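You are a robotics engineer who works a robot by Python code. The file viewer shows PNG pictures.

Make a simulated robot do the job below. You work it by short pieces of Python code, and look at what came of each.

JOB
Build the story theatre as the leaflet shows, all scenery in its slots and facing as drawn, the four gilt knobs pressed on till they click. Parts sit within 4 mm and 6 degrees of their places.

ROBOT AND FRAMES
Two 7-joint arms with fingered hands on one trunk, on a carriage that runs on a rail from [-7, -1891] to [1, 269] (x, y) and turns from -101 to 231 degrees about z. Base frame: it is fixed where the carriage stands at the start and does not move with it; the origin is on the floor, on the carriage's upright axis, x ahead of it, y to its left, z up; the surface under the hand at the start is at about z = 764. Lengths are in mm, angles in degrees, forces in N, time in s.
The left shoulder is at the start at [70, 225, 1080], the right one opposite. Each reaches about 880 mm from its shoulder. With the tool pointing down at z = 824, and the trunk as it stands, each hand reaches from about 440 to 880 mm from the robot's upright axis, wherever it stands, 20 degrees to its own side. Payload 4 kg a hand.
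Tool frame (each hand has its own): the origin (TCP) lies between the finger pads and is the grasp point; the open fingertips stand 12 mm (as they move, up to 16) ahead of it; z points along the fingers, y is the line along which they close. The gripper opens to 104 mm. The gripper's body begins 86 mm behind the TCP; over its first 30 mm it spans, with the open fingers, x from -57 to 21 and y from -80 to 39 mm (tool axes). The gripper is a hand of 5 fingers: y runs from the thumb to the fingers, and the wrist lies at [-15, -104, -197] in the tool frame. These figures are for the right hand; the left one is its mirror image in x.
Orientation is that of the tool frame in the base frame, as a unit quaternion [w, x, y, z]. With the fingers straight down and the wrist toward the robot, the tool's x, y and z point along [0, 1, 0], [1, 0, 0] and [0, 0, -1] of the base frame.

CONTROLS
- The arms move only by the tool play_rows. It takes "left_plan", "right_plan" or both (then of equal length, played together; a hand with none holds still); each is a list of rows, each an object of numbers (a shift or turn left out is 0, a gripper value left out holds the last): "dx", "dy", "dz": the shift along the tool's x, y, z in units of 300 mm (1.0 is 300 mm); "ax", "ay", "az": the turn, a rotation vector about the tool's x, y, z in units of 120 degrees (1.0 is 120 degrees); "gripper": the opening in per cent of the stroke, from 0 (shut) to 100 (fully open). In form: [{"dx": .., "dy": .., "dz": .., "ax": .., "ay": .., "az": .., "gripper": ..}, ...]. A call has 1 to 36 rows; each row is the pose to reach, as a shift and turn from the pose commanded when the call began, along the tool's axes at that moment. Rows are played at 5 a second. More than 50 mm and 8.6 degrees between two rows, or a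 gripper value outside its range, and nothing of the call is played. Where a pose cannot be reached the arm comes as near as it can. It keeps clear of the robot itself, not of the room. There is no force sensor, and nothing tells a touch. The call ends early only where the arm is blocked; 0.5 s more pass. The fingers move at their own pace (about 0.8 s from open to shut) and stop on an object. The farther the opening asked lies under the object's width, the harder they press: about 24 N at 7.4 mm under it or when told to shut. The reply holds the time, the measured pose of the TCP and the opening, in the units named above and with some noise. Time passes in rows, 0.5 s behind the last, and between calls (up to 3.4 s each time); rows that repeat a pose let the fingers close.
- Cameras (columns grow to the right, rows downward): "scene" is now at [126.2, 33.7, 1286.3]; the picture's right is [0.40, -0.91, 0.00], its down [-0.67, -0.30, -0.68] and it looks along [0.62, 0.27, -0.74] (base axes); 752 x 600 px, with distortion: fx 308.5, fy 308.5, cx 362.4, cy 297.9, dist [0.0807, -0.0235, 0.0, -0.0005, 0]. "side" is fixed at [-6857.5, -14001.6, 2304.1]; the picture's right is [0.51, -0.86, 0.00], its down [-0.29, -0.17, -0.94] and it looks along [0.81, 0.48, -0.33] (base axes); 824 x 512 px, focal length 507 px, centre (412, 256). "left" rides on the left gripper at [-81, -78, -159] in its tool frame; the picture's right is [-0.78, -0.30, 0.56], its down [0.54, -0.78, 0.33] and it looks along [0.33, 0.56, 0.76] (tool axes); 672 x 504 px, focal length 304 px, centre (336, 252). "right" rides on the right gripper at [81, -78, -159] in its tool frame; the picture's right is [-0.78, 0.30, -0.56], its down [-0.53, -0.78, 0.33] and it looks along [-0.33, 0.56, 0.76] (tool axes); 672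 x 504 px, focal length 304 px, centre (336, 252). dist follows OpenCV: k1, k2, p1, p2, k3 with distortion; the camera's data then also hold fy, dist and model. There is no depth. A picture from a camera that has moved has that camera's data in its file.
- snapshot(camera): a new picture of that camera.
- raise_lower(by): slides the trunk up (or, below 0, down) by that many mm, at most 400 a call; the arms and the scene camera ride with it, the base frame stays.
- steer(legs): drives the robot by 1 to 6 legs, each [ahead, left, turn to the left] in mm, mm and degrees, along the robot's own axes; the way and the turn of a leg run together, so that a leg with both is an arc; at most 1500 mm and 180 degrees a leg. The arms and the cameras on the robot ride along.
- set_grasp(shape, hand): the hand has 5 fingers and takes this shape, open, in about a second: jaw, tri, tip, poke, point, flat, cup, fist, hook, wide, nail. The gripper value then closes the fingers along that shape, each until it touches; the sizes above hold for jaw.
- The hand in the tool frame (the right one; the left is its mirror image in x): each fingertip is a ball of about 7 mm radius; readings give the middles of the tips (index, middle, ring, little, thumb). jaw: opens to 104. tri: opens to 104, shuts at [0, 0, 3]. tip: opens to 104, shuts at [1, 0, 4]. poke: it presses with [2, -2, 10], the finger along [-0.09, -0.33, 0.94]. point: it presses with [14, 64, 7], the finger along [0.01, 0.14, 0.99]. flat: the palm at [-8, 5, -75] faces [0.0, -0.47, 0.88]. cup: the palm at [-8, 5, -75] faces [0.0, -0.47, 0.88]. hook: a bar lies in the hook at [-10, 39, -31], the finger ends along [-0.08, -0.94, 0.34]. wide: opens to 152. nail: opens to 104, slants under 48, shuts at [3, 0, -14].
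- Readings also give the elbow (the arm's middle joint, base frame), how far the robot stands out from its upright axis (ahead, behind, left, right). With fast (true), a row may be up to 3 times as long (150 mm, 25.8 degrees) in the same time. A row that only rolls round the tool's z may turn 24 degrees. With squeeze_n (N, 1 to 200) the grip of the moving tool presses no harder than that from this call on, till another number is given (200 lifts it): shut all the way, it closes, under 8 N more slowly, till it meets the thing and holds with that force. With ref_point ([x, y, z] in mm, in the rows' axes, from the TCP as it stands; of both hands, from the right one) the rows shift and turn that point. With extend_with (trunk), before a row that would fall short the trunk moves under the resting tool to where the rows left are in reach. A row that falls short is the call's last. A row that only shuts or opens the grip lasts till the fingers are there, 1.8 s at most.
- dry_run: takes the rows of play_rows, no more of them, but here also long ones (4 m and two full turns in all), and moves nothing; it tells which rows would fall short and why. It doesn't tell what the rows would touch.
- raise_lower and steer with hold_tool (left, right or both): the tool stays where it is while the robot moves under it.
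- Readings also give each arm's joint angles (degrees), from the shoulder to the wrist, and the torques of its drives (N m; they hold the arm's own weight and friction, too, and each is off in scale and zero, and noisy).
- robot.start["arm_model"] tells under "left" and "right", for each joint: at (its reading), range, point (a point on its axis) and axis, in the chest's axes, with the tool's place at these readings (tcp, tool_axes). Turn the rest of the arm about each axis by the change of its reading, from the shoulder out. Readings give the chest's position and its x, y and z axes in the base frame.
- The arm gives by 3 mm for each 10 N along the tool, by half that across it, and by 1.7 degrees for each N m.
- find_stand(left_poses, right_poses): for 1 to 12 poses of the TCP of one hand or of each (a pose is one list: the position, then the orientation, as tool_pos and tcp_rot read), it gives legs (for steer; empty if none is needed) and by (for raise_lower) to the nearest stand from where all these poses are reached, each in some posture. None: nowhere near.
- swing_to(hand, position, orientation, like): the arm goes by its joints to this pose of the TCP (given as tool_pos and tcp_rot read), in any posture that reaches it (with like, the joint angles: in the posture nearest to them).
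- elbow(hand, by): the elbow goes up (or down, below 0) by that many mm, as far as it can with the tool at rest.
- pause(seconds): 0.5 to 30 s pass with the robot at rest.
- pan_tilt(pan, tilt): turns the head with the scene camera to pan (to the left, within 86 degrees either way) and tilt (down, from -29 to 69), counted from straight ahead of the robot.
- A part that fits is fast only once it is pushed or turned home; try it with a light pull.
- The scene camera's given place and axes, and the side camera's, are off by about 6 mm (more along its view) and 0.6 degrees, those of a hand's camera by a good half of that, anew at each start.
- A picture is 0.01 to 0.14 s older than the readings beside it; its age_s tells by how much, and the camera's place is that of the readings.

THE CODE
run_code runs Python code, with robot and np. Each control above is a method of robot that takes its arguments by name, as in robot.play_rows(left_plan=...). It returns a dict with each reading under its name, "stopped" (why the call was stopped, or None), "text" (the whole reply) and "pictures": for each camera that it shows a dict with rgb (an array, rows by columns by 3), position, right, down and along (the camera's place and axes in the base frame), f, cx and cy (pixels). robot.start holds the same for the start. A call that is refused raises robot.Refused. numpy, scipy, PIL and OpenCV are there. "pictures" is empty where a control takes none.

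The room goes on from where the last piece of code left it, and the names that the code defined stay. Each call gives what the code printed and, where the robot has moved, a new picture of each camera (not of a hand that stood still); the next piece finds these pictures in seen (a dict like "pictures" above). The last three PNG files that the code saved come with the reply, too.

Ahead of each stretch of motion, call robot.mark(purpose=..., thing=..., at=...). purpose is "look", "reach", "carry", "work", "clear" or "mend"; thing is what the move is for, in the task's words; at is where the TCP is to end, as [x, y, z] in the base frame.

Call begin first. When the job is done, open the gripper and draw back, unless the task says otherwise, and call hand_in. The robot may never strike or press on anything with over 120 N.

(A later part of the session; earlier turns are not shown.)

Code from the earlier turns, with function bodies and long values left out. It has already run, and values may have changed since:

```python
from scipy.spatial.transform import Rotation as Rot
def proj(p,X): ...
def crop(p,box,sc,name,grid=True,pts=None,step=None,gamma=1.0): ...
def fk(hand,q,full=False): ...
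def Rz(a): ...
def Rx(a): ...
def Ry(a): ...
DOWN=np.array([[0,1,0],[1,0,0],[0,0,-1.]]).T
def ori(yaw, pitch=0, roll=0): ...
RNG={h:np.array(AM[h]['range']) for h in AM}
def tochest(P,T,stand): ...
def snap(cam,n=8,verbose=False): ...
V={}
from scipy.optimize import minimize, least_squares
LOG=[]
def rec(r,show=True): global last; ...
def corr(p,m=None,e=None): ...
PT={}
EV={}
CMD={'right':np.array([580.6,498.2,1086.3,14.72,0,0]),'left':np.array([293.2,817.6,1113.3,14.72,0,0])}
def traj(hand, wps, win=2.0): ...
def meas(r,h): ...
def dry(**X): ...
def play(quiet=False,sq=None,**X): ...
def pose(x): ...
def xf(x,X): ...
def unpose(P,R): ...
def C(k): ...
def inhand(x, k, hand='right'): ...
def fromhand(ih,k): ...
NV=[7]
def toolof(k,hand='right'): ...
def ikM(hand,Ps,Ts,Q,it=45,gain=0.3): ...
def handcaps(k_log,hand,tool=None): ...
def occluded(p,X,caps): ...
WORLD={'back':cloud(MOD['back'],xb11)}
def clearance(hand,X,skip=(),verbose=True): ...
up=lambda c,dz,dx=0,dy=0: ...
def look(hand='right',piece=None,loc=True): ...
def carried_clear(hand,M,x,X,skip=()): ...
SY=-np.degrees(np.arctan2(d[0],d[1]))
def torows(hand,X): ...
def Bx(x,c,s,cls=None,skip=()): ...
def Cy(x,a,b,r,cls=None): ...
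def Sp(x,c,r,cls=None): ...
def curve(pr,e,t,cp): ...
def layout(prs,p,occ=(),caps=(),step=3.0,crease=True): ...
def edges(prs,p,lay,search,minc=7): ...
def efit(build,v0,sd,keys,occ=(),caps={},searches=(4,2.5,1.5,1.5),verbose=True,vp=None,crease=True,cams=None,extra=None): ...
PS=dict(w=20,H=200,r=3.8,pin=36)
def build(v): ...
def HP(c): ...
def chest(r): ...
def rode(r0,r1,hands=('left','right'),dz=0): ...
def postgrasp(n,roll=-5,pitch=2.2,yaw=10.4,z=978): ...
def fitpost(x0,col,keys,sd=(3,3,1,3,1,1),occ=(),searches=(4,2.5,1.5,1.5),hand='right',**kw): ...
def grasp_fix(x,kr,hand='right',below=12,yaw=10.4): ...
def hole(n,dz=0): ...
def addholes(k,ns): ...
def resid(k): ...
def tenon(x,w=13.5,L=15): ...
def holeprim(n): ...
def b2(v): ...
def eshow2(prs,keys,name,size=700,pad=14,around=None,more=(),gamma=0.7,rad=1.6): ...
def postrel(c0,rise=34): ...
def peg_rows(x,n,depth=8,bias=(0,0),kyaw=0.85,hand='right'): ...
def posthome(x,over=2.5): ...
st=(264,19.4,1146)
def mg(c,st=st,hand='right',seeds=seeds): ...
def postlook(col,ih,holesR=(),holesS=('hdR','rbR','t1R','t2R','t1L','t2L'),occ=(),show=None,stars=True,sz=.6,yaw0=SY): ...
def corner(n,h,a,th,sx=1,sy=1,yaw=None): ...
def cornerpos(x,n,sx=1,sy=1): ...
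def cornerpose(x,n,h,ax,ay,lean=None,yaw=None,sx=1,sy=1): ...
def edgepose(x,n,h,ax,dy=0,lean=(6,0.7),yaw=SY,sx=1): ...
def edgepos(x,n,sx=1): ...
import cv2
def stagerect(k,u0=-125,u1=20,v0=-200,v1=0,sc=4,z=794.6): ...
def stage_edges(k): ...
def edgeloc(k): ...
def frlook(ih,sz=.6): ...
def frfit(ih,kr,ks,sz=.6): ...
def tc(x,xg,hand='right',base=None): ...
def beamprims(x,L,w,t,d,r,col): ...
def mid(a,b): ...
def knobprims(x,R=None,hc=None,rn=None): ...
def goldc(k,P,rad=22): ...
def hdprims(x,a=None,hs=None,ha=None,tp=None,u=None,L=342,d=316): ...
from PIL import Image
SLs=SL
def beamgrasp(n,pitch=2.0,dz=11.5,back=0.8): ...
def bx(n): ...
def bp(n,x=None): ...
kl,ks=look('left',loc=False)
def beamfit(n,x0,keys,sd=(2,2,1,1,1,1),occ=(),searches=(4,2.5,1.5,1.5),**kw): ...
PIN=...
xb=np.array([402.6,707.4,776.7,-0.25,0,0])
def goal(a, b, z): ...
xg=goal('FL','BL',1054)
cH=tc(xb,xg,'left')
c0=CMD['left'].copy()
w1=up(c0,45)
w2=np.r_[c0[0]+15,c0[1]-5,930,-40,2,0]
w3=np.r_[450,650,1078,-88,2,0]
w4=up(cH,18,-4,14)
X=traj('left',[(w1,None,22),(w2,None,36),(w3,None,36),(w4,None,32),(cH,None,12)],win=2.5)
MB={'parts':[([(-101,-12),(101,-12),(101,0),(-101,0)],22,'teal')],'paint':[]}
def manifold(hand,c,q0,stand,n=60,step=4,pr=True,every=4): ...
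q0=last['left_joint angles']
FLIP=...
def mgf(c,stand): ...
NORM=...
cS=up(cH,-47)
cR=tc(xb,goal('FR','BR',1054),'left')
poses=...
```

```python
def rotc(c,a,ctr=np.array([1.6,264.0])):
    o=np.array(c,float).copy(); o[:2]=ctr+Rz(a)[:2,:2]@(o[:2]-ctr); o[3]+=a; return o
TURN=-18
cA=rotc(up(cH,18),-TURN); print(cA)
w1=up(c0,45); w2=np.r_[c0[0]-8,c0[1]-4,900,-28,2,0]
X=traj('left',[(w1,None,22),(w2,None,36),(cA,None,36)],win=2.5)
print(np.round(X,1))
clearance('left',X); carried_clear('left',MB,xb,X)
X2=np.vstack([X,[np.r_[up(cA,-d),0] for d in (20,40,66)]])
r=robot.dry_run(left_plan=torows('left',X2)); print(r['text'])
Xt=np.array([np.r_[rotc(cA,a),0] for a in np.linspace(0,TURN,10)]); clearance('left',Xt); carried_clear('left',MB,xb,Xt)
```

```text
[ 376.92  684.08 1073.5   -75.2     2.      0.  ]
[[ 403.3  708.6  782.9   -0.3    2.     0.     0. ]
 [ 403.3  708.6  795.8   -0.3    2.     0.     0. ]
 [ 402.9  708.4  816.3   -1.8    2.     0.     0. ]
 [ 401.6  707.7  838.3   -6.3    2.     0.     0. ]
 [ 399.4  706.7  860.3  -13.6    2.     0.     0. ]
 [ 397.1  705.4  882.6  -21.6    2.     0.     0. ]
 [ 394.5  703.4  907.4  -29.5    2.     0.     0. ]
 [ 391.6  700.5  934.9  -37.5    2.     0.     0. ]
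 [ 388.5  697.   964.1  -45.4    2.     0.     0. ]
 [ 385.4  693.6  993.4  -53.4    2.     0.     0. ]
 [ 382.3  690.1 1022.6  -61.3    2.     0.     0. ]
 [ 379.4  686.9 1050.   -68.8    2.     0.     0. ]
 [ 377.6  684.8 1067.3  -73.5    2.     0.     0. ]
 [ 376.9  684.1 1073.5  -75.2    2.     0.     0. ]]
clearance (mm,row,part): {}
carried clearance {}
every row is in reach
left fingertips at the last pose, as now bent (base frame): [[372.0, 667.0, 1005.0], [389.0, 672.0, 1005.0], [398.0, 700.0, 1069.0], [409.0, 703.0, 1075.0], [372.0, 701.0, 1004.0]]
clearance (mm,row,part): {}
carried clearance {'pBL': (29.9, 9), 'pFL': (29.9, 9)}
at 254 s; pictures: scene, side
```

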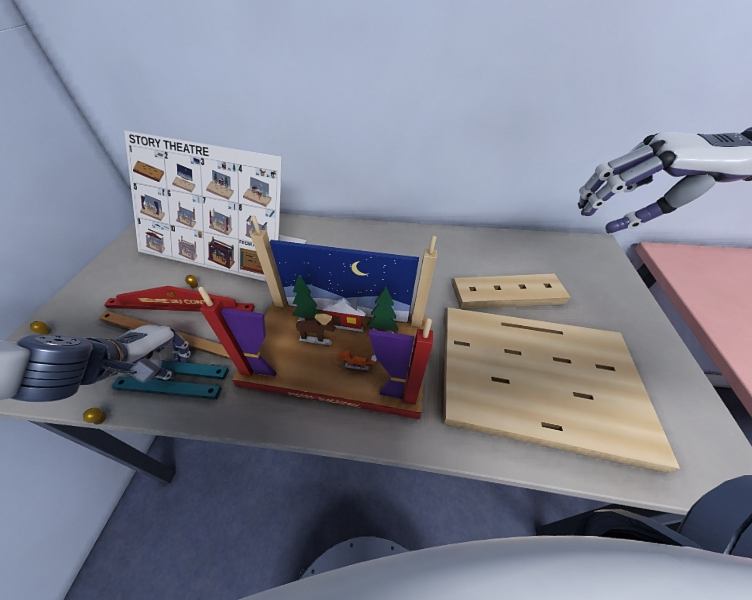

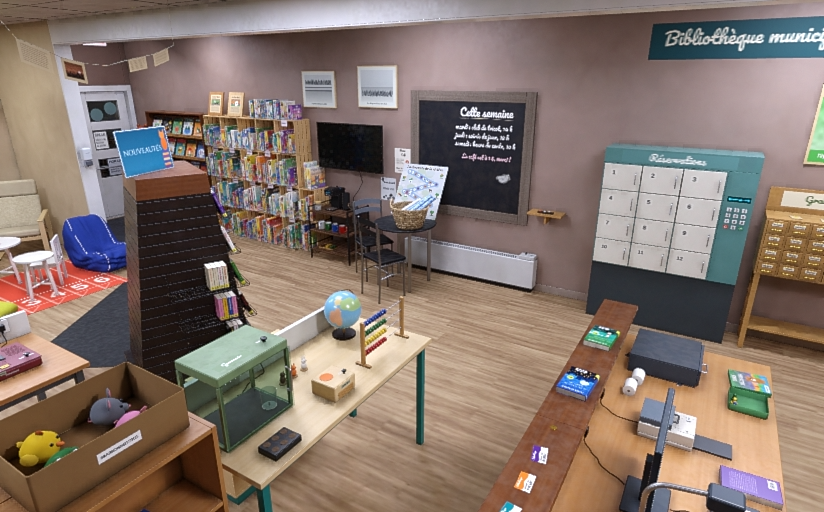

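```python
robot.mark(purpose='carry',thing='teal side beam',at=[float(v) for v in cS[:3]])
kl0=kl
r=play(left=X,sq=8)
kl,ks=look('left',loc=False)
a=V[kl0]['rgb'];b=V[kl]['rgb']
Image.fromarray(np.vstack([a[170:420,200:560],b[170:420,200:560]])).resize((1080,1500),Image.BICUBIC).save('a.png')
```

```text
left t 257.1 cmd [ 376.92  684.08 1073.5   -75.2     2.      0.  ] 
  meas-cmd [-0.62  1.32 -0.5   0.01 -0.22  0.35] open 17.2 q [-31.6, 135.9, 21.5, 91.7, -10.0, 68.9, 88.8] 
  tq [12.93, 8.45, 5.36, -3.47, 0.63, -0.02, 0.02] chest z 1145.3 elbow [52.2, 769.7, 1348.2] 
  tips [[-9.9, 14.9, 4.4], [9.5, 15.4, 4.5], [25.1, -4.8, -64.6], [37.0, -5.5, -71.6], [-0.2, -17.3, 3.0]]
at 257 s; pictures: scene, left, side, a.png
```

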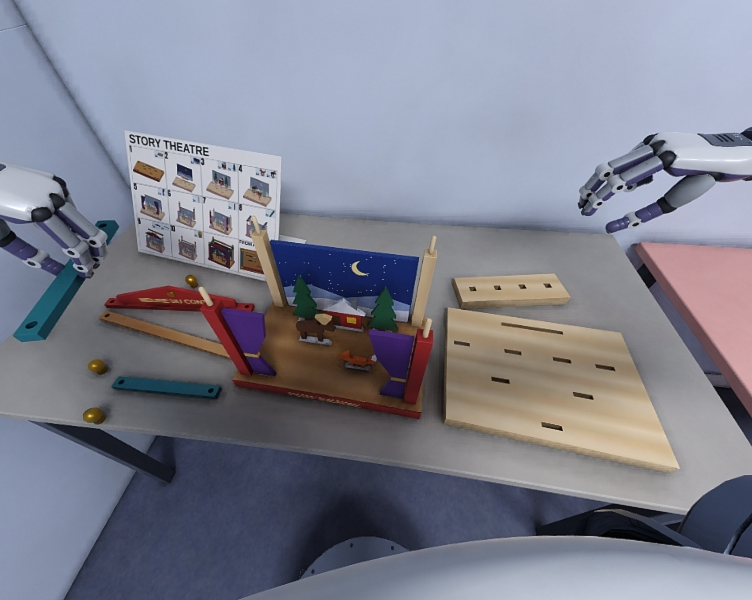

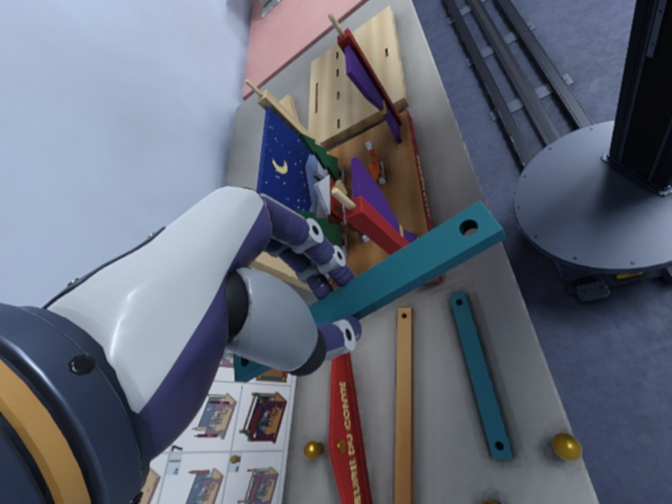

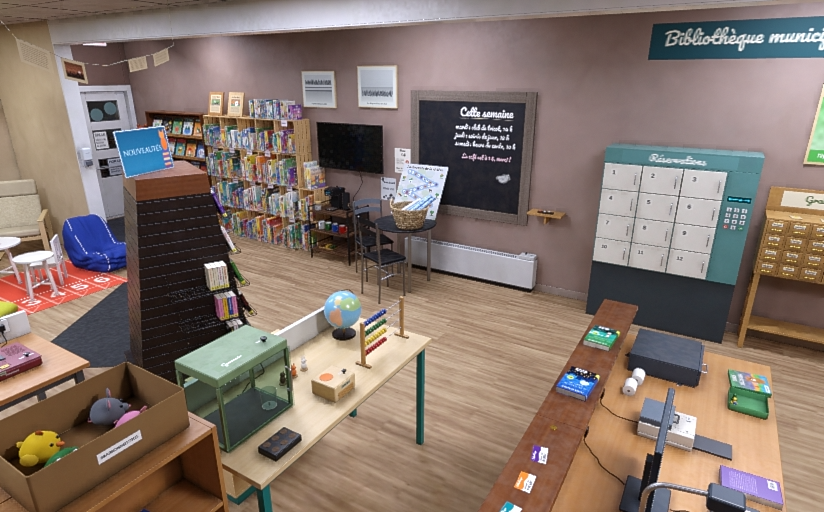

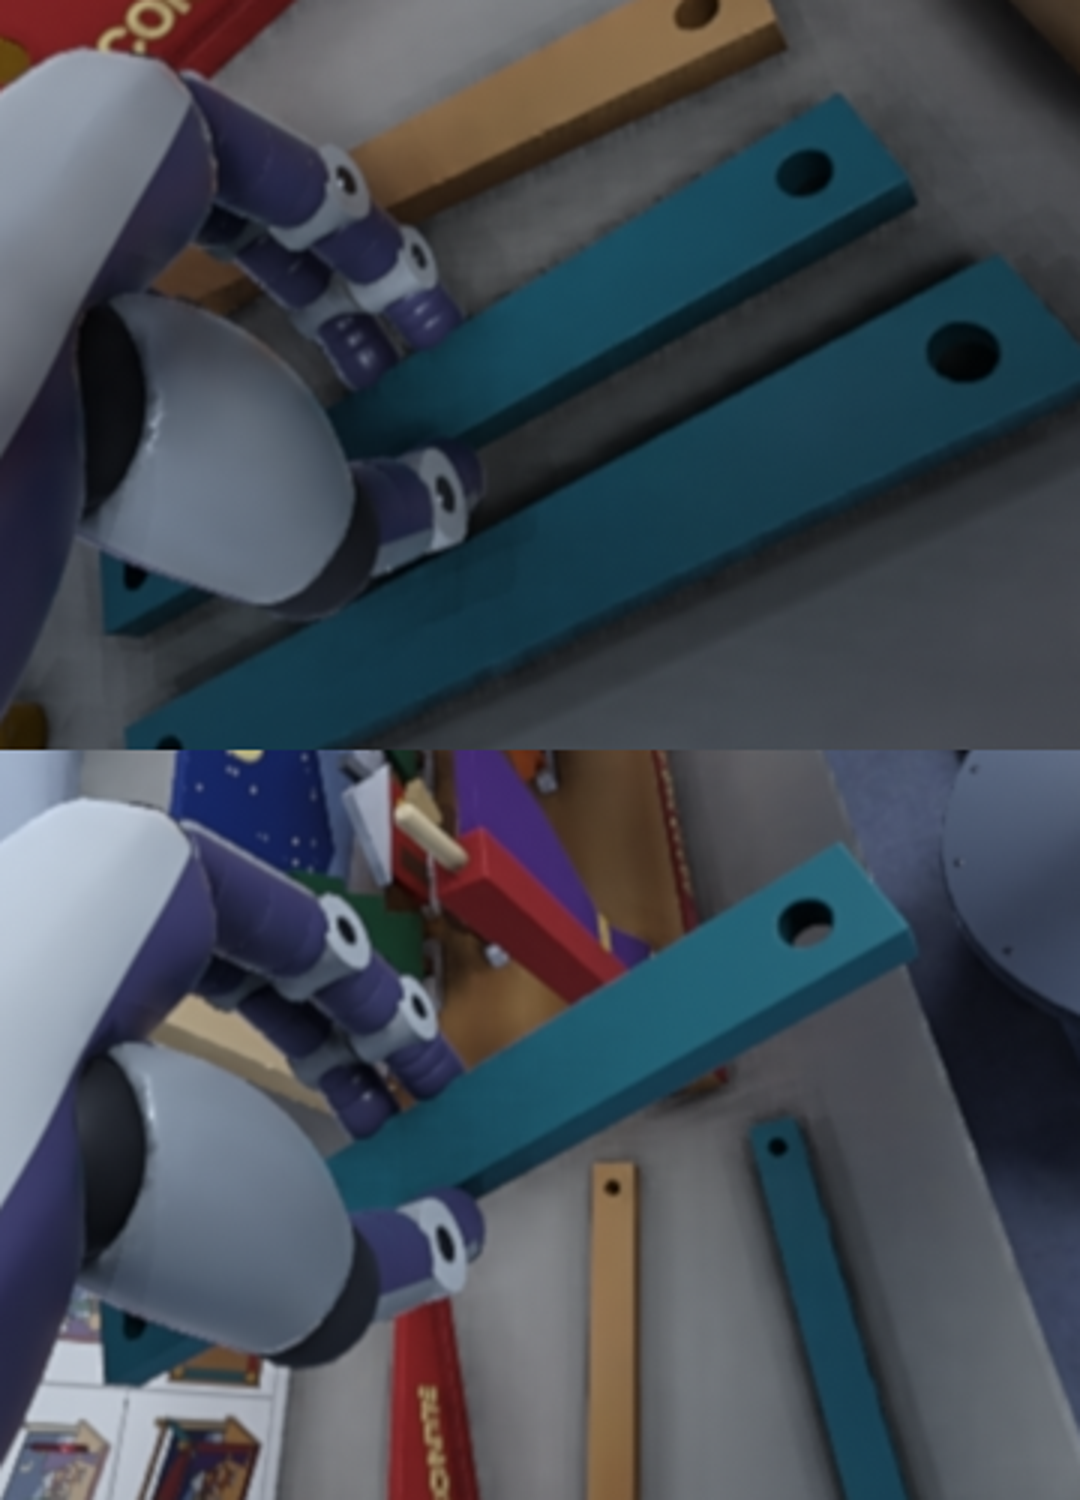

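```python
r0=last
r=robot.steer(legs=[[0,0,TURN]],hold_tool='right'); print(r['text'][:600])
rode(r0,r,hands=('left',)); rec(r,show=False)
print(CMD, meas(r,'left')-CMD['left'], meas(r,'right')-CMD['right'], chest(r))
r=rec(robot.pan_tilt(pan=12,tilt=46),show=False)
kl,ks=look('left',loc=False); kr='R_%d'%NV[0]; V[kr]=snap('right',6); V[kr]['log']=len(LOG)-1
Image.fromarray(V[kr]['rgb']).resize((1344,1008),Image.LANCZOS).save('a.png')
```

```text
time_s: 260.2
left_tool_pos: [487.4, 548.1, 1073.5]
left_tcp_rot: [0.019, 1.0, -0.025, 0.0]
left_opening: 17.2
left_shape: tri
left_fingertips: [[-9.9, 14.9, 4.4], [9.5, 15.4, 4.5], [25.1, -4.8, -64.6], [37.0, -5.5, -71.6], [-0.2, -17.3, 3.0]]
left_joint angles: [-31.9, 135.7, 21.5, 91.6, -9.8, 68.9, 88.6]
left_joint torques: [12.88, 7.81, 5.67, -3.32, 0.61, -0.19, 0.09]
left_elbow: [205.1, 727.4, 1348.6]
right_tool_pos: [550.7, 12.3, 1087.5]
right_tcp_rot: [0.004, 0.015, 0.96, 0.281]
right_opening: 40.6
right_shape: tri
right_fingertips: [[9.6, 26.6, 4.0], [-9.3, 27.5, 3.9], [-24.5, -6.3, -55
dh -17.81 shift [0.9 0.7 0.4]
{'right': array([ 550.,   10., 1085., -272.,   33.,    0.]), 'left': array([ 488.  ,  549.44, 1073.5 ,  -93.01,    2.  ,    0.  ])} [-0.6  -1.34  0.    0.14  0.18  0.05] [ 0.7   2.3   2.5   0.19 -0.37  0.05] (array([   1. ,  265.5, 1145.7]), np.float64(1.598776844702696))
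at 261 s; pictures: scene, left, side, a.png
```

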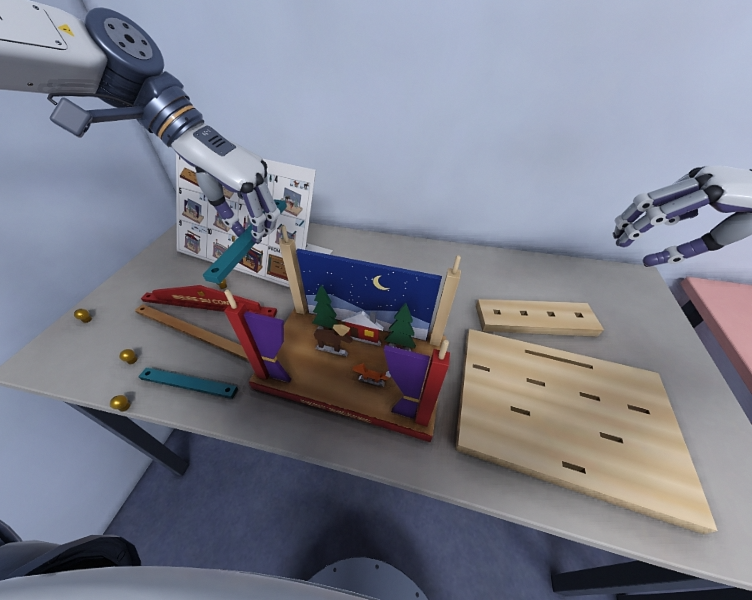

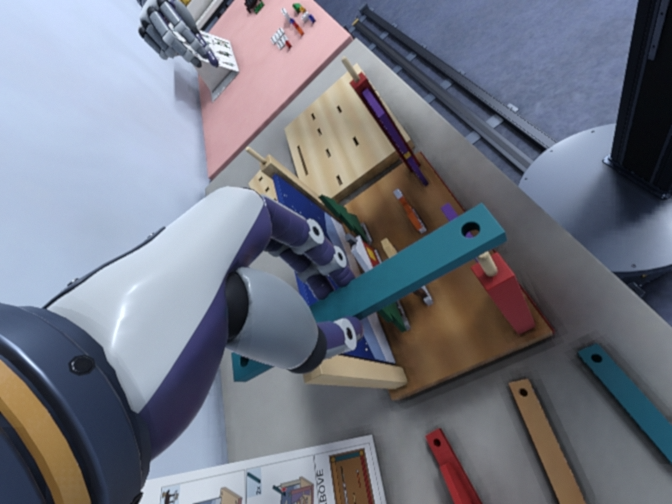

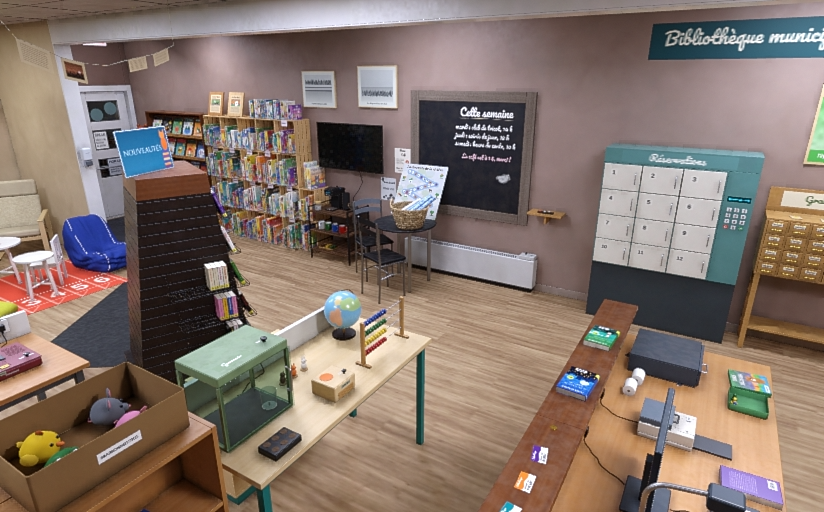

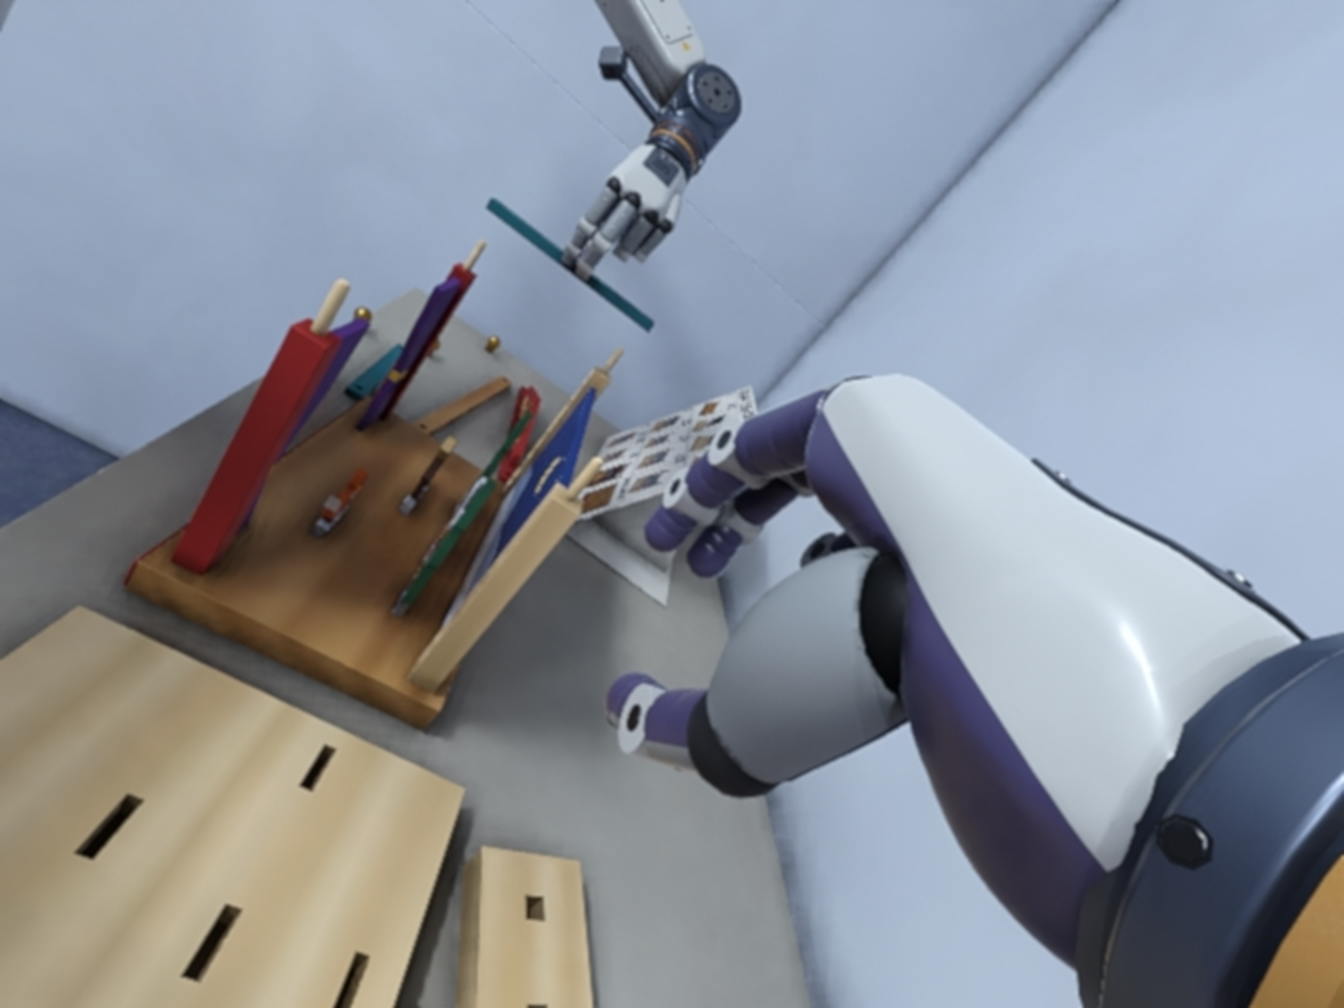

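```python
print(PS, {n:hole(n) for n in PIN})
crop(V[kl],(180,150,560,420),3.5,'a.png',gamma=0.8)
```

```text
{'w': 21.7, 'H': 200.0, 'r': 4.0, 'pin': 35.0} {'BL': array([574.74, 543.35, 794.6 ,  -3.36,   0.  ,   0.  ]), 'BR': array([556.11, 228.18, 794.6 ,  -3.36,   0.  ,   0.  ]), 'FL': array([399.09, 553.56, 794.6 ,  -3.36,   0.  ,   0.  ]), 'FR': array([380.7 , 238.49, 794.6 ,  -3.36,   0.  ,   0.  ])}
at 261 s; pictures: a.png
```

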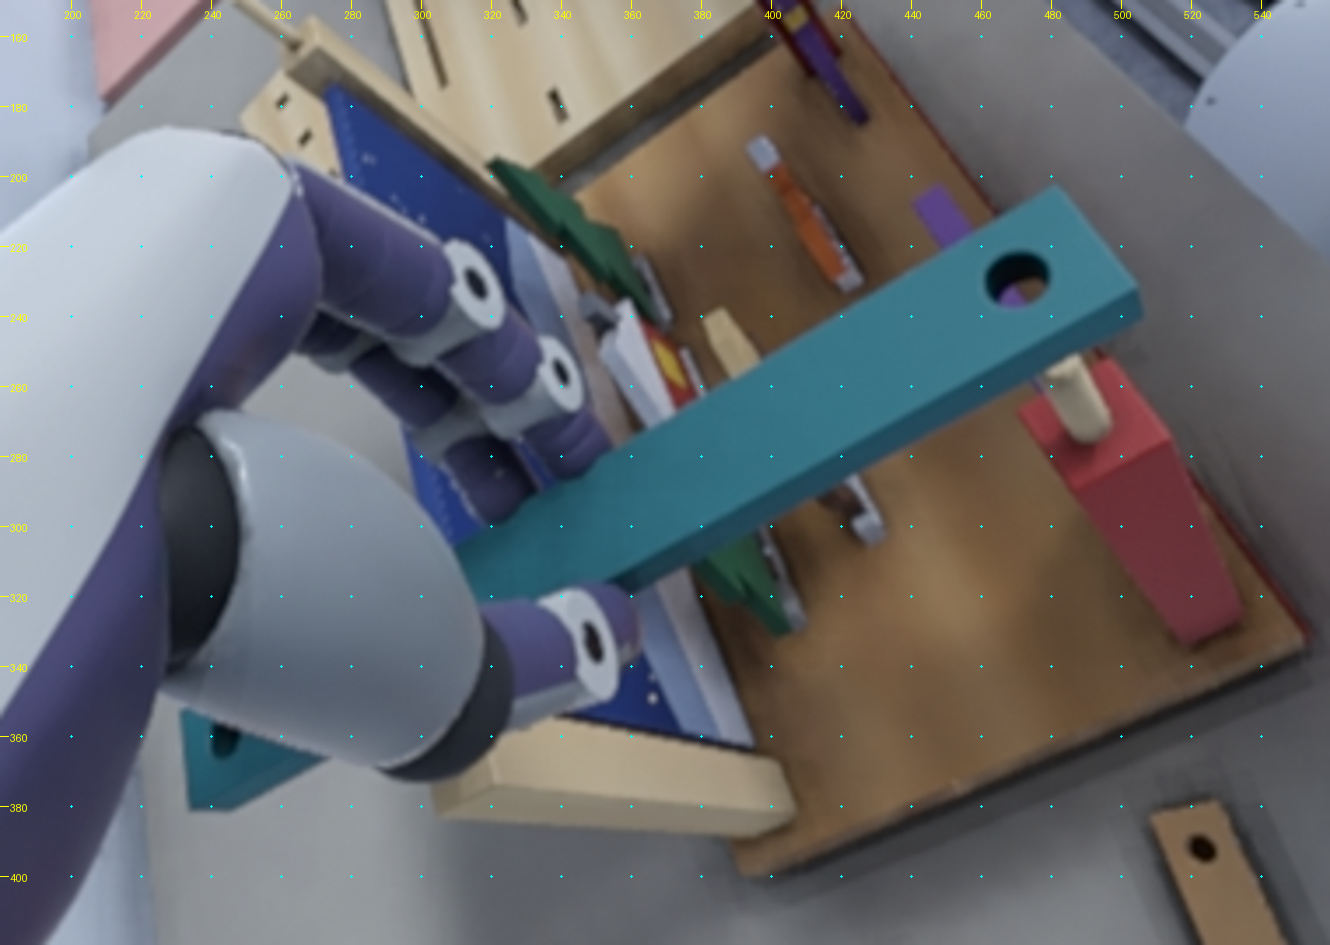

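```python
occluded0=occluded if 'occluded0' not in globals() else occluded0
ZB={}
LM22=[(0,300),(42,300),(158,223),(218,182),(258,186),(277,196),(318,217),(347,248),(360,277),(343,291),(322,302),(312,306),(319,317),(352,313),(365,328),(360,350),(329,363),(303,377),(270,370),(229,353),(204,410),(154,464),(139,504),(0,504)]
LMASK=[LM22]
def zbuf(k,mask=None):
    p=C(k); H,W_=p['rgb'].shape[:2]; z=np.full((H,W_),1e9,np.float32)
    for n in ('back','house','treeL','treeR','fox','moose','curtL','curtR'):
        X=WORLD[n]; d=(X-p['position'])@p['along']; ok=d>20; uv=proj(p,X[ok]); dist=np.linalg.norm(X[ok]-p['position'],axis=1)
        o=np.argsort(-dist); zz=np.full((H,W_),1e9,np.float32)
        for u,dd in zip(uv[o],dist[o]):
            if -20<u[0]<W_+20 and -20<u[1]<H+20: cv2.circle(zz,(int(round(u[0])),int(round(u[1]))),int(np.ceil(3.0*p['f']/dd+0.7)),float(dd),-1)
        z=np.minimum(z,zz)
    if mask is not None: cv2.fillPoly(z,[np.array(mask,np.int32)],0.0)
    ZB[k]=z
def occluded(p,X,caps):
    out=occluded0(p,X,[c for c in caps if c is not None]); k=p.get('key')
    if k in ZB:
        uv=proj(p,X).round().astype(int); z=ZB[k]; uv=np.clip(uv,0,[z.shape[1]-1,z.shape[0]-1])
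        out|=z[uv[:,1],uv[:,0]]<np.linalg.norm(X-p['position'],axis=1)+8
    return out
def armcaps(k,hand):
    l=LOG[V[k]['log']]; t=meas(l,hand); cp=handcaps(l,hand,t); T=ori(*t[3:]); m=np.array([1 if hand=='right' else -1,1,1])
    w=t[:3]+T@(np.array([-15,-104,-197])*m); cp.append((w,np.array(l[hand+'_elbow'],float),55)); cp.append((t[:3]+T@(np.array([81,-78,-165])*m),w,24)); return cp
STC=np.r_[np.mean([PT['st_'+n] for n in('FL','FR','BL','BR')],0)[:2],794.6,SY,0,0]
stageprim=[Bx(STC,(0,0,-15),(220,360,30),None,skip=('bot',))]
def jfit(build,v0,sd,keys,occ=(),searches=(4,2.5,1.5,1.5),verbose=True,csd=(1.2,1.2,1.2,.15,.15,.15),extra=None,vp=None,fixcam=()):
    n=len(v0); v=np.r_[np.array(v0,float),np.concatenate([EV.get(k,np.zeros(6)) for k in keys])]
    SD=np.r_[sd,np.concatenate([np.array(csd)*(0.01 if k in fixcam else 1) for k in keys])]
    VP=np.r_[v0 if vp is None else vp,np.concatenate([EV.get(k,np.zeros(6))*(k in fixcam) for k in keys])]
    caps={}
    for k in keys:
        if k not in ZB: zbuf(k,LMASK[0] if k[0]=='L' else None)
        caps[k]=[None]+(armcaps(k,'left') if k[0]!='L' else [])+(armcaps(k,'right')[:-1] if k[0]=='R' else armcaps(k,'right'))
        if '_f' not in V[k]: V[k]['_f']=V[k]['rgb'].astype(float)
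    def cams(v):
        o={}
        for i,k in enumerate(keys): q=corr(V[k],e=v[n+6*i:n+6*i+6]); q['key']=k; o[k]=q
        return o
    for se in searches:
        prs=build(v[:n]); E={k:edges(prs,p,layout(prs,p,occ,caps[k]),se) for k,p in cams(v).items()}
        def res(v,split=False):
            prs=build(v[:n]); o={}
            for k,p in cams(v).items():
                if not E[k]: o[k]=np.zeros(0); continue
                cp=np.array(p['position'],float)
                X=np.vstack([curve(prs[i],e,t,cp)[0] for i,e,t,kind,m,nn in E[k]])
                M=np.vstack([a[4] for a in E[k]]); N=np.vstack([a[5] for a in E[k]]); w=np.concatenate([np.full(len(a[2]),(0.6 if a[3]=='c' else 1)*prs[a[0]].get('w',1)) for a in E[k]])
                o[k]=((proj(p,X)-M)*N).sum(1)*w
            if split: return o
            r_=np.concatenate(list(o.values()))/0.5
            r_=np.sign(r_)*np.sqrt(np.log1p(r_**2/(se/1.5)**2))*(se/1.5)
            return np.r_[r_,(v-VP)/SD,extra(v[:n]) if extra else []]
        s=least_squares(res,v,x_scale=np.minimum(SD,1),max_nfev=10); v=s.x
    for i,k in enumerate(keys): EV[k]=v[n+6*i:n+6*i+6].copy()
    jfit.sd=np.sqrt(np.diag(np.linalg.inv(s.jac.T@s.jac)))[:n]; jfit.E=E; jfit.prs=build(v[:n])
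    if verbose:
        print('  ',{k:(len(a),round(float(np.median(abs(a))*1.48),2) if len(a) else 0) for k,a in res(v,True).items()})
        for k in keys: print('  ',k,np.round(EV[k],2))
    return v[:n]
def W(prs,w):
    for p in prs: p['w']=w
    return prs
POST={n:hole(n) for n in PIN}
PCOL={'BL':'nat','BR':'nat','FL':'red','FR':'red'}
def postp(n,x):
    o=[Bx(x,(0,0,100),(21.7,21.7,200),PCOL[n]),Cy(x,(0,0,201),(0,0,232),4.0,'nat'),Sp(x,(0,0,231.6),4.0,'nat')]; o[1]['w']=1.5; return o
def postx(n,u): return np.r_[hole(n)[:3]+[u[0],u[1],0],u[2:5]]
PU={n:np.r_[0,0,SY,0,0] for n in PIN}
def pintip(n,z=235): return xf(postx(n,PU[n]),[(0,0,z)])[0]
FIX={'rb':bp('rb'),'hd':bp('hd')[:3]}
def scenefit(name,x0,keys,posts=('FL','BL','FR','BR'),sdx=(3,3,3,2,2,2),fixed=(),occ=(),**kw):
    def build(v):
        o=bp(name,v[:6]) if name else []
        for i,n in enumerate(posts): o=o+postp(n,postx(n,v[6+5*i:11+5*i]))
        return o+W(list(stageprim),0.6)+list(fixed)
    v0=np.r_[x0,np.concatenate([PU[n] for n in posts])]; vp=np.r_[x0,np.tile([0,0,SY,0,0],len(posts))]
    v=jfit(build,v0,np.r_[sdx,np.tile([.35,.35,1,.4,.4],len(posts))],keys,occ=occ,vp=vp,**kw)
    for i,n in enumerate(posts): PU[n]=v[6+5*i:11+5*i].copy()
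    print('  piece',np.round(v[:6],2),'sd',np.round(jfit.sd[:6],2)); print('  ',{n:(np.round(PU[n],2).tolist(),np.round(pintip(n),1).tolist()) for n in posts})
    return v[:6]
def holeoff(x,d,a,b):
    o=[]
    for s,n in ((-1,a),(1,b)):
        h=xf(x,[(0,s*d/2,-12)])[0]; t=pintip(n); o.append(h-t); print('  hole-pin',n,np.round(h-t,2))
    return o
ih=inhand(np.array([403.4,707.5,776.5,-0.25,0,0]),kl0)
x0=fromhand(ih,kl); print(x0)
import time; t0=time.time()
x=scenefit('t2',x0,[kl,ks,kr],fixed=FIX['rb']+FIX['hd'],occ=bp('hd')[3:]); print(time.time()-t0)
holeoff(x,176,'FL','BL')
eshow2(jfit.prs[:15],[kl,ks,kr],'a.png',size=660,around=[(385,540,990),(385,560,1075),(590,540,1075),(590,540,990)],pad=10)
```

```text
[ 488.55  550.82 1071.93  -92.9    -0.23   -0.36]
   {'L_98': (645, 0.34), 'S_98': (613, 0.19), 'R_98': (616, 0.45)}
   L_98 [-2.86 -1.6   1.29 -0.04 -0.02  0.08]
   S_98 [ 0.41  0.08  0.84 -0.04  0.03  0.  ]
   R_98 [ 0.64  1.22  2.02 -0.07  0.27 -0.14]
  piece [ 485.88  550.23 1072.35  -93.49   -3.47    1.2 ] sd [0.28 0.29 0.18 0.06 0.42 0.09]
   {'FL': ([-0.1, -0.35, -2.69, -0.05, 0.1], [398.8, 552.8, 1029.6]), 'BL': ([0.07, 0.08, -2.09, 0.22, 0.06], [575.7, 543.1, 1029.6]), 'FR': ([-0.05, 0.32, -1.49, 0.1, 0.13], [381.1, 238.3, 1029.6]), 'BR': ([0.45, 0.16, -2.07, 0.04, 0.04], [556.7, 228.2, 1029.6])}
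52.27316331863403
  hole-pin FL [-0.52  1.93 28.93]
  hole-pin BL [-1.78  1.12 32.61]
at 261 s; pictures: a.png
```

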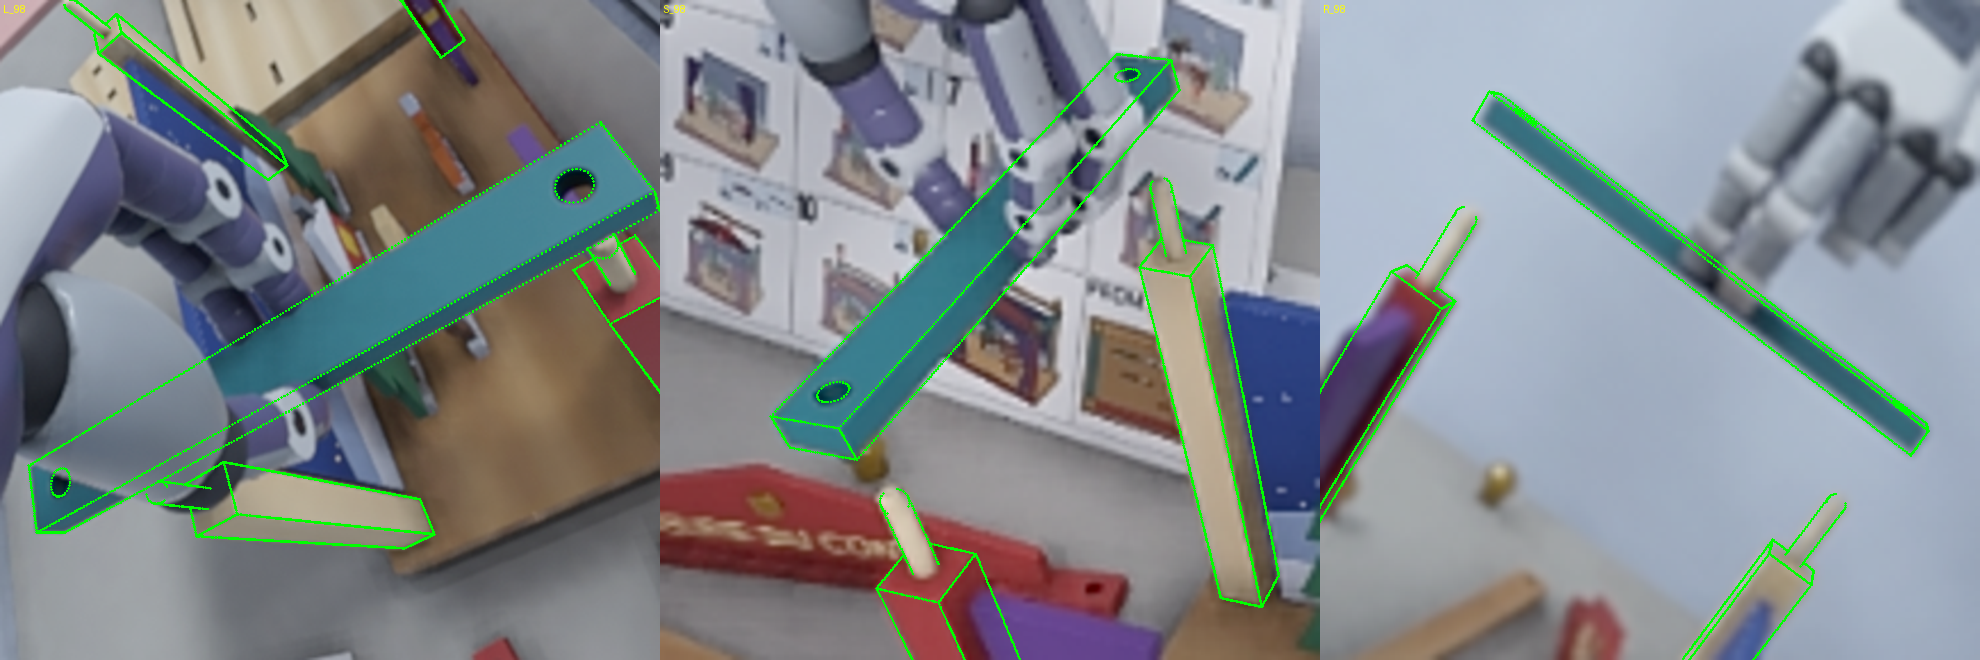

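```python
def held(n,x0,k,sd=(2,2,1.0,1.5,3,2)):
    zbuf(k,LMASK[0]); return efit(lambda v:bp(n,v),x0,sd,[k],caps={k:[None]},searches=(3,2,1.5,1.5))
def intoolL(x,k):
    t=toolof(k,'left'); P,R=pose(x); R0=Rz(t[3])@DOWN@Rx(-(t[4]-2))@Ry(t[5])@DOWN.T
    return np.round(unpose(R0.T@(P-t[:3]),R0.T@R),2)
xa=held('t2',np.array([403.4,707.5,776.5,-0.25,0,0]),kl0); print(intoolL(xa,kl0))
for k in ('L_97',kl):
    xx=held('t2',fromhand(inhand(xa,kl0),k),k); print(intoolL(xx,k))
print(intoolL(x,kl), toolof(kl,'left'))
holeoff(xx,176,'FL','BL')
ims=[crop(V[k],(440,190,520,290),8,None,gamma=0.7) for k in (kl0,kl)]; Wd=Image.new('RGB',(1280,800)); [Wd.paste(im,(640*i,0)) for i,im in enumerate(ims)]; Wd.save('a.png')
```

```text
   {'L_96': (149, 0.15)}
  v [403.54 707.55 774.32  -0.25  -0.9    1.52] sd [0.15 0.11 0.29 0.11 0.44 0.22]
[-1.69 -0.38 -2.77  0.02 -0.9   1.11]
   {'L_97': (143, 0.22)}
  v [ 377.05  685.58 1071.38  -75.38   -0.03    1.29] sd [0.09 0.17 0.3  0.12 0.47 0.23]
[-1.6  -0.56 -2.43 -0.07 -0.18  1.  ]
   {'L_98': (141, 0.17)}
  v [ 485.53  549.67 1071.36  -93.19   -2.44    1.88] sd [0.12 0.15 0.29 0.11 0.47 0.23]
[-2.29 -0.79 -2.55 -0.36 -2.17  1.8 ]
[-2.86 -0.47 -1.56 -0.66 -3.2   1.12] [ 486.2   547.36 1073.92  -92.83    2.27    0.07]
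  hole-pin FL [-0.71  1.11 26.9 ]
  hole-pin BL [-1.97  1.24 32.66]
at 261 s; pictures: a.png
```

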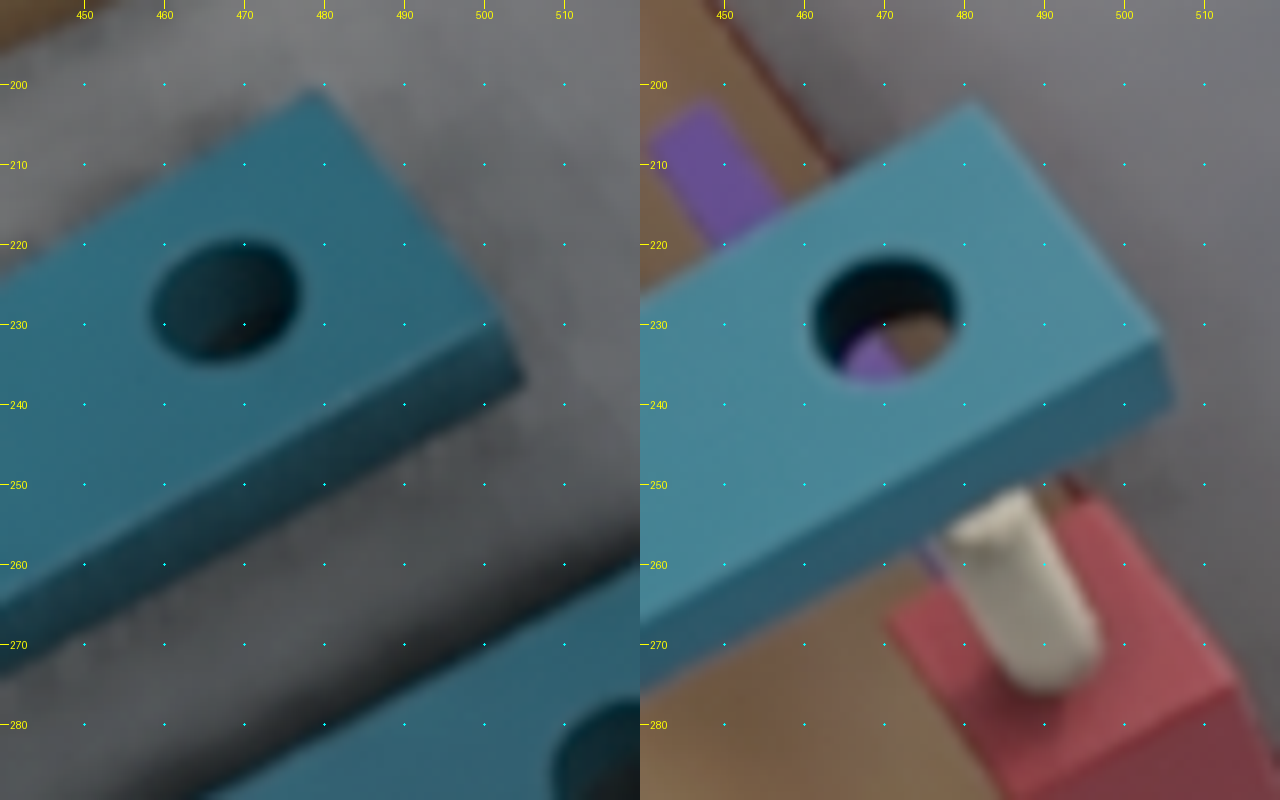

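```python
LM27=[(0,300),(42,300),(158,223),(218,182),(258,186),(277,196),(318,215),(347,245),(356,268),(345,284),(322,296),(312,306),(319,322),(352,316),(370,330),(362,356),(329,368),(303,383),(270,376),(229,356),(204,410),(154,464),(139,504),(0,504)]
zbuf('L_95',LM27)
def b_(v): 
    return beamprims(np.r_[v[0],v[1],776.7,v[2],0,0],v[6],v[7],v[8],v[9],v[10],'teal')+beamprims(np.r_[v[3],v[4],776.7,v[5],0,0],v[6],v[7],v[8],v[9],v[10],'teal')
v=efit(b_,[360.6,704.8,.18,402,707.4,-.25,202,22,12,176,4.3],[2]*11,['L_95'],caps={'L_95':[None]},searches=(3,2,1.5,1.5))
def b2_(v): return beamprims(np.r_[v[0],v[1],776.7,v[2],0,0],v[3],v[4],v[5],v[6],v[7],'teal')
v=efit(b2_,[403,707.4,-.25,202,22,12,176,4.3],[2]*8,[kl0],caps={kl0:[None]},searches=(3,2,1.5,1.5))
```

```text
{'L_95': (361, 0.11)}
  v [360.72 704.8    0.17 401.97 707.48  -0.22 201.43  21.93  10.59 175.81   4.72] sd [0.03 0.06 0.03 0.06 0.08 0.05 0.13 0.06 0.21 0.14 0.04]
   {'L_96': (152, 0.13)}
  v [402.17 707.87  -0.92 201.27  21.47  11.38 175.84   4.63] sd [0.06 0.08 0.04 0.19 0.11 0.22 0.21 0.06]
at 261 s; pictures: none, as the robot has not moved
```

```python
def bp(n,x=None):
    if n=='hd': return hdprims(bx(n) if x is None else x)
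    x=bx(n) if x is None else x
    if n[0]=='t': return beamprims(x,201.4,21.7,11.4,176,4.6,'teal')
    return beamprims(x,342,22,11.6,316,4.4,'nat')
xa=held('t2',xa,kl0); print(intoolL(xa,kl0))
xx=held('t2',x,kl); print(intoolL(xx,kl)); holeoff(xx,176,'FL','BL')
x=scenefit('t2',xx,[kl,ks,kr],fixed=FIX['rb']+FIX['hd'],occ=bp('hd')[3:],searches=(2.5,1.5))
holeoff(x,176,'FL','BL'); print(toolof(kl,'left'),meas(last,'left'),CMD['left'])
```

```text
{'L_96': (151, 0.13)}
  v [402.68 707.76 775.81  -0.66   0.21   0.54] sd [0.14 0.08 0.26 0.1  0.43 0.19]
[-2.55 -0.17 -1.28 -0.4   0.21  0.13]
   {'L_98': (144, 0.16)}
  v [ 485.8   550.57 1072.88  -93.58   -1.98    0.96] sd [0.08 0.14 0.27 0.1  0.45 0.19]
[-3.2  -0.56 -1.03 -0.76 -1.7   0.88]
  hole-pin FL [-0.62  2.8  29.81]
  hole-pin BL [-1.89  1.57 32.76]
   {'L_98': (663, 0.27), 'S_98': (619, 0.19), 'R_98': (617, 0.45)}
   L_98 [-2.83 -1.61  1.05 -0.04 -0.02  0.04]
   S_98 [ 0.31  0.43  1.13 -0.06  0.04 -0.02]
   R_98 [ 0.38  1.28  2.03 -0.07  0.22 -0.14]
  piece [ 485.67  550.42 1072.32  -93.5    -2.62    1.22] sd [0.28 0.28 0.18 0.05 0.39 0.08]
   {'FL': ([-0.14, -0.31, -2.74, -0.05, 0.08], [398.8, 552.9, 1029.6]), 'BL': ([-0.02, 0.03, -2.12, 0.18, 0.06], [575.5, 543.1, 1029.6]), 'FR': ([0.12, 0.23, -2.1, 0.02, 0.08], [380.9, 238.4, 1029.6]), 'BR': ([0.46, 0.1, -2.25, -0.01, 0.06], [556.5, 228.0, 1029.6])}
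  hole-pin FL [-0.68  2.22 28.86]
  hole-pin BL [-1.75  1.46 32.62]
[ 486.17  547.31 1073.67  -92.86    2.27    0.07] [ 487.5   548.3  1073.4   -92.87    2.18    0.05] [ 488.    549.44 1073.5   -93.01    2.      0.  ]
at 261 s; pictures: none, as the robot has not moved
```

```python
def setpins():
    for n in PIN: PIN[n]=pintip(n)[:2]
setpins()
def goalb(a,b,zb,tilt=0,roll=0):
    # pose whose hole mouths (underside) lie over the pins; zb: underside height at the middle
    xg=goal(a,b,zb+12); xg[4]=roll; xg[5]=tilt
    xg[:3]+=np.r_[xg[:2],zb]-xf(xg,[(0,0,-12)])[0]; return xg
xg=goalb('FL','BL',1034.5,tilt=1.0,roll=-0.5)
c=tc(x,xg,'left'); print(xg,c-CMD['left'])
X=traj('left',[(up(c,8),None,10),(c,None,6)],win=1.5); print(np.round(X,1))
r=play(left=X,sq=8)
def look3():
    kl,ks=look('left',loc=False); kr='R_%d'%NV[0]; V[kr]=snap('right',6); V[kr]['log']=len(LOG)-1; return kl,ks,kr
def carry_ev(new,old):
    for a,b in zip(new,old): EV[a]=EV[b].copy()
old=(kl,ks,kr); ih=inhand(x,kl); kl,ks,kr=look3(); carry_ev((kl,ks,kr),old)
x=scenefit('t2',fromhand(ih,kl),[kl,ks,kr],fixed=FIX['rb']+FIX['hd'],occ=bp('hd')[3:],searches=(3,2,1.5))
holeoff(x,176,'FL','BL'); print(intoolL(x,kl),toolof(kl,'left'))
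eshow2(jfit.prs[:9],[kl,ks,kr],'a.png',size=660,around=[(385,540,990),(385,560,1055),(590,540,1055),(590,540,990)],pad=10)
```

```text
[ 486.91  548.13 1046.5   -93.18   -0.5     1.  ] [  1.24  -2.31 -25.87   0.32  -2.12  -0.21]
[[ 488.2  549.1 1070.6  -93.     1.7   -0.     0. ]
 [ 488.8  548.  1062.6  -92.8    0.7   -0.1    0. ]
 [ 489.2  547.3 1054.7  -92.7   -0.    -0.2    0. ]
 [ 489.2  547.1 1049.4  -92.7   -0.1   -0.2    0. ]
 [ 489.2  547.1 1047.6  -92.7   -0.1   -0.2    0. ]]
left t 262.7 cmd [ 489.24  547.13 1047.63  -92.69   -0.12   -0.21] 
  meas-cmd [-0.84 -0.13  0.07  0.28  0.35 -0.13] open 14.5 q [-35.0, 134.5, 23.9, 93.5, -14.4, 65.6, 91.2] 
  tq [12.48, 8.13, 5.48, -2.85, 0.65, -0.16, 0.01] chest z 1145.7 elbow [214.7, 733.9, 1336.2] 
  tips [[-9.4, 14.1, 4.0], [9.5, 15.4, 4.5], [25.3, -5.1, -66.3], [37.0, -5.5, -71.6], [-1.3, -18.5, 3.0]]
   {'L_99': (669, 0.27), 'S_99': (598, 0.18), 'R_99': (621, 0.48)}
   L_99 [-2.69 -2.14  1.23 -0.01 -0.02  0.07]
   S_99 [ 0.09  0.4   0.83 -0.06  0.   -0.02]
   R_99 [ 0.41  1.49  2.18 -0.1   0.17 -0.1 ]
  piece [ 486.6   547.76 1046.81  -93.06   -0.51    0.87] sd [0.25 0.26 0.19 0.05 0.4  0.09]
   {'FL': ([-0.13, -0.32, -2.35, -0.04, 0.1], [398.8, 552.9, 1029.6]), 'BL': ([0.03, 0.01, -1.76, 0.11, 0.07], [575.2, 543.1, 1029.6]), 'FR': ([0.19, 0.16, -2.78, -0.05, 0.08], [380.7, 238.3, 1029.6]), 'BR': ([0.48, 0.04, -2.28, -0.06, 0.04], [556.3, 228.0, 1029.6])}
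  hole-pin FL [ 0.14 -0.53  3.87]
  hole-pin BL [-0.56 -0.1   6.55]
[-3.09 -0.64 -1.27 -0.67 -2.3   1.12] [ 487.11  544.6  1047.98  -92.4     0.2    -0.23]
at 263 s; pictures: scene, left, side, a.png
```

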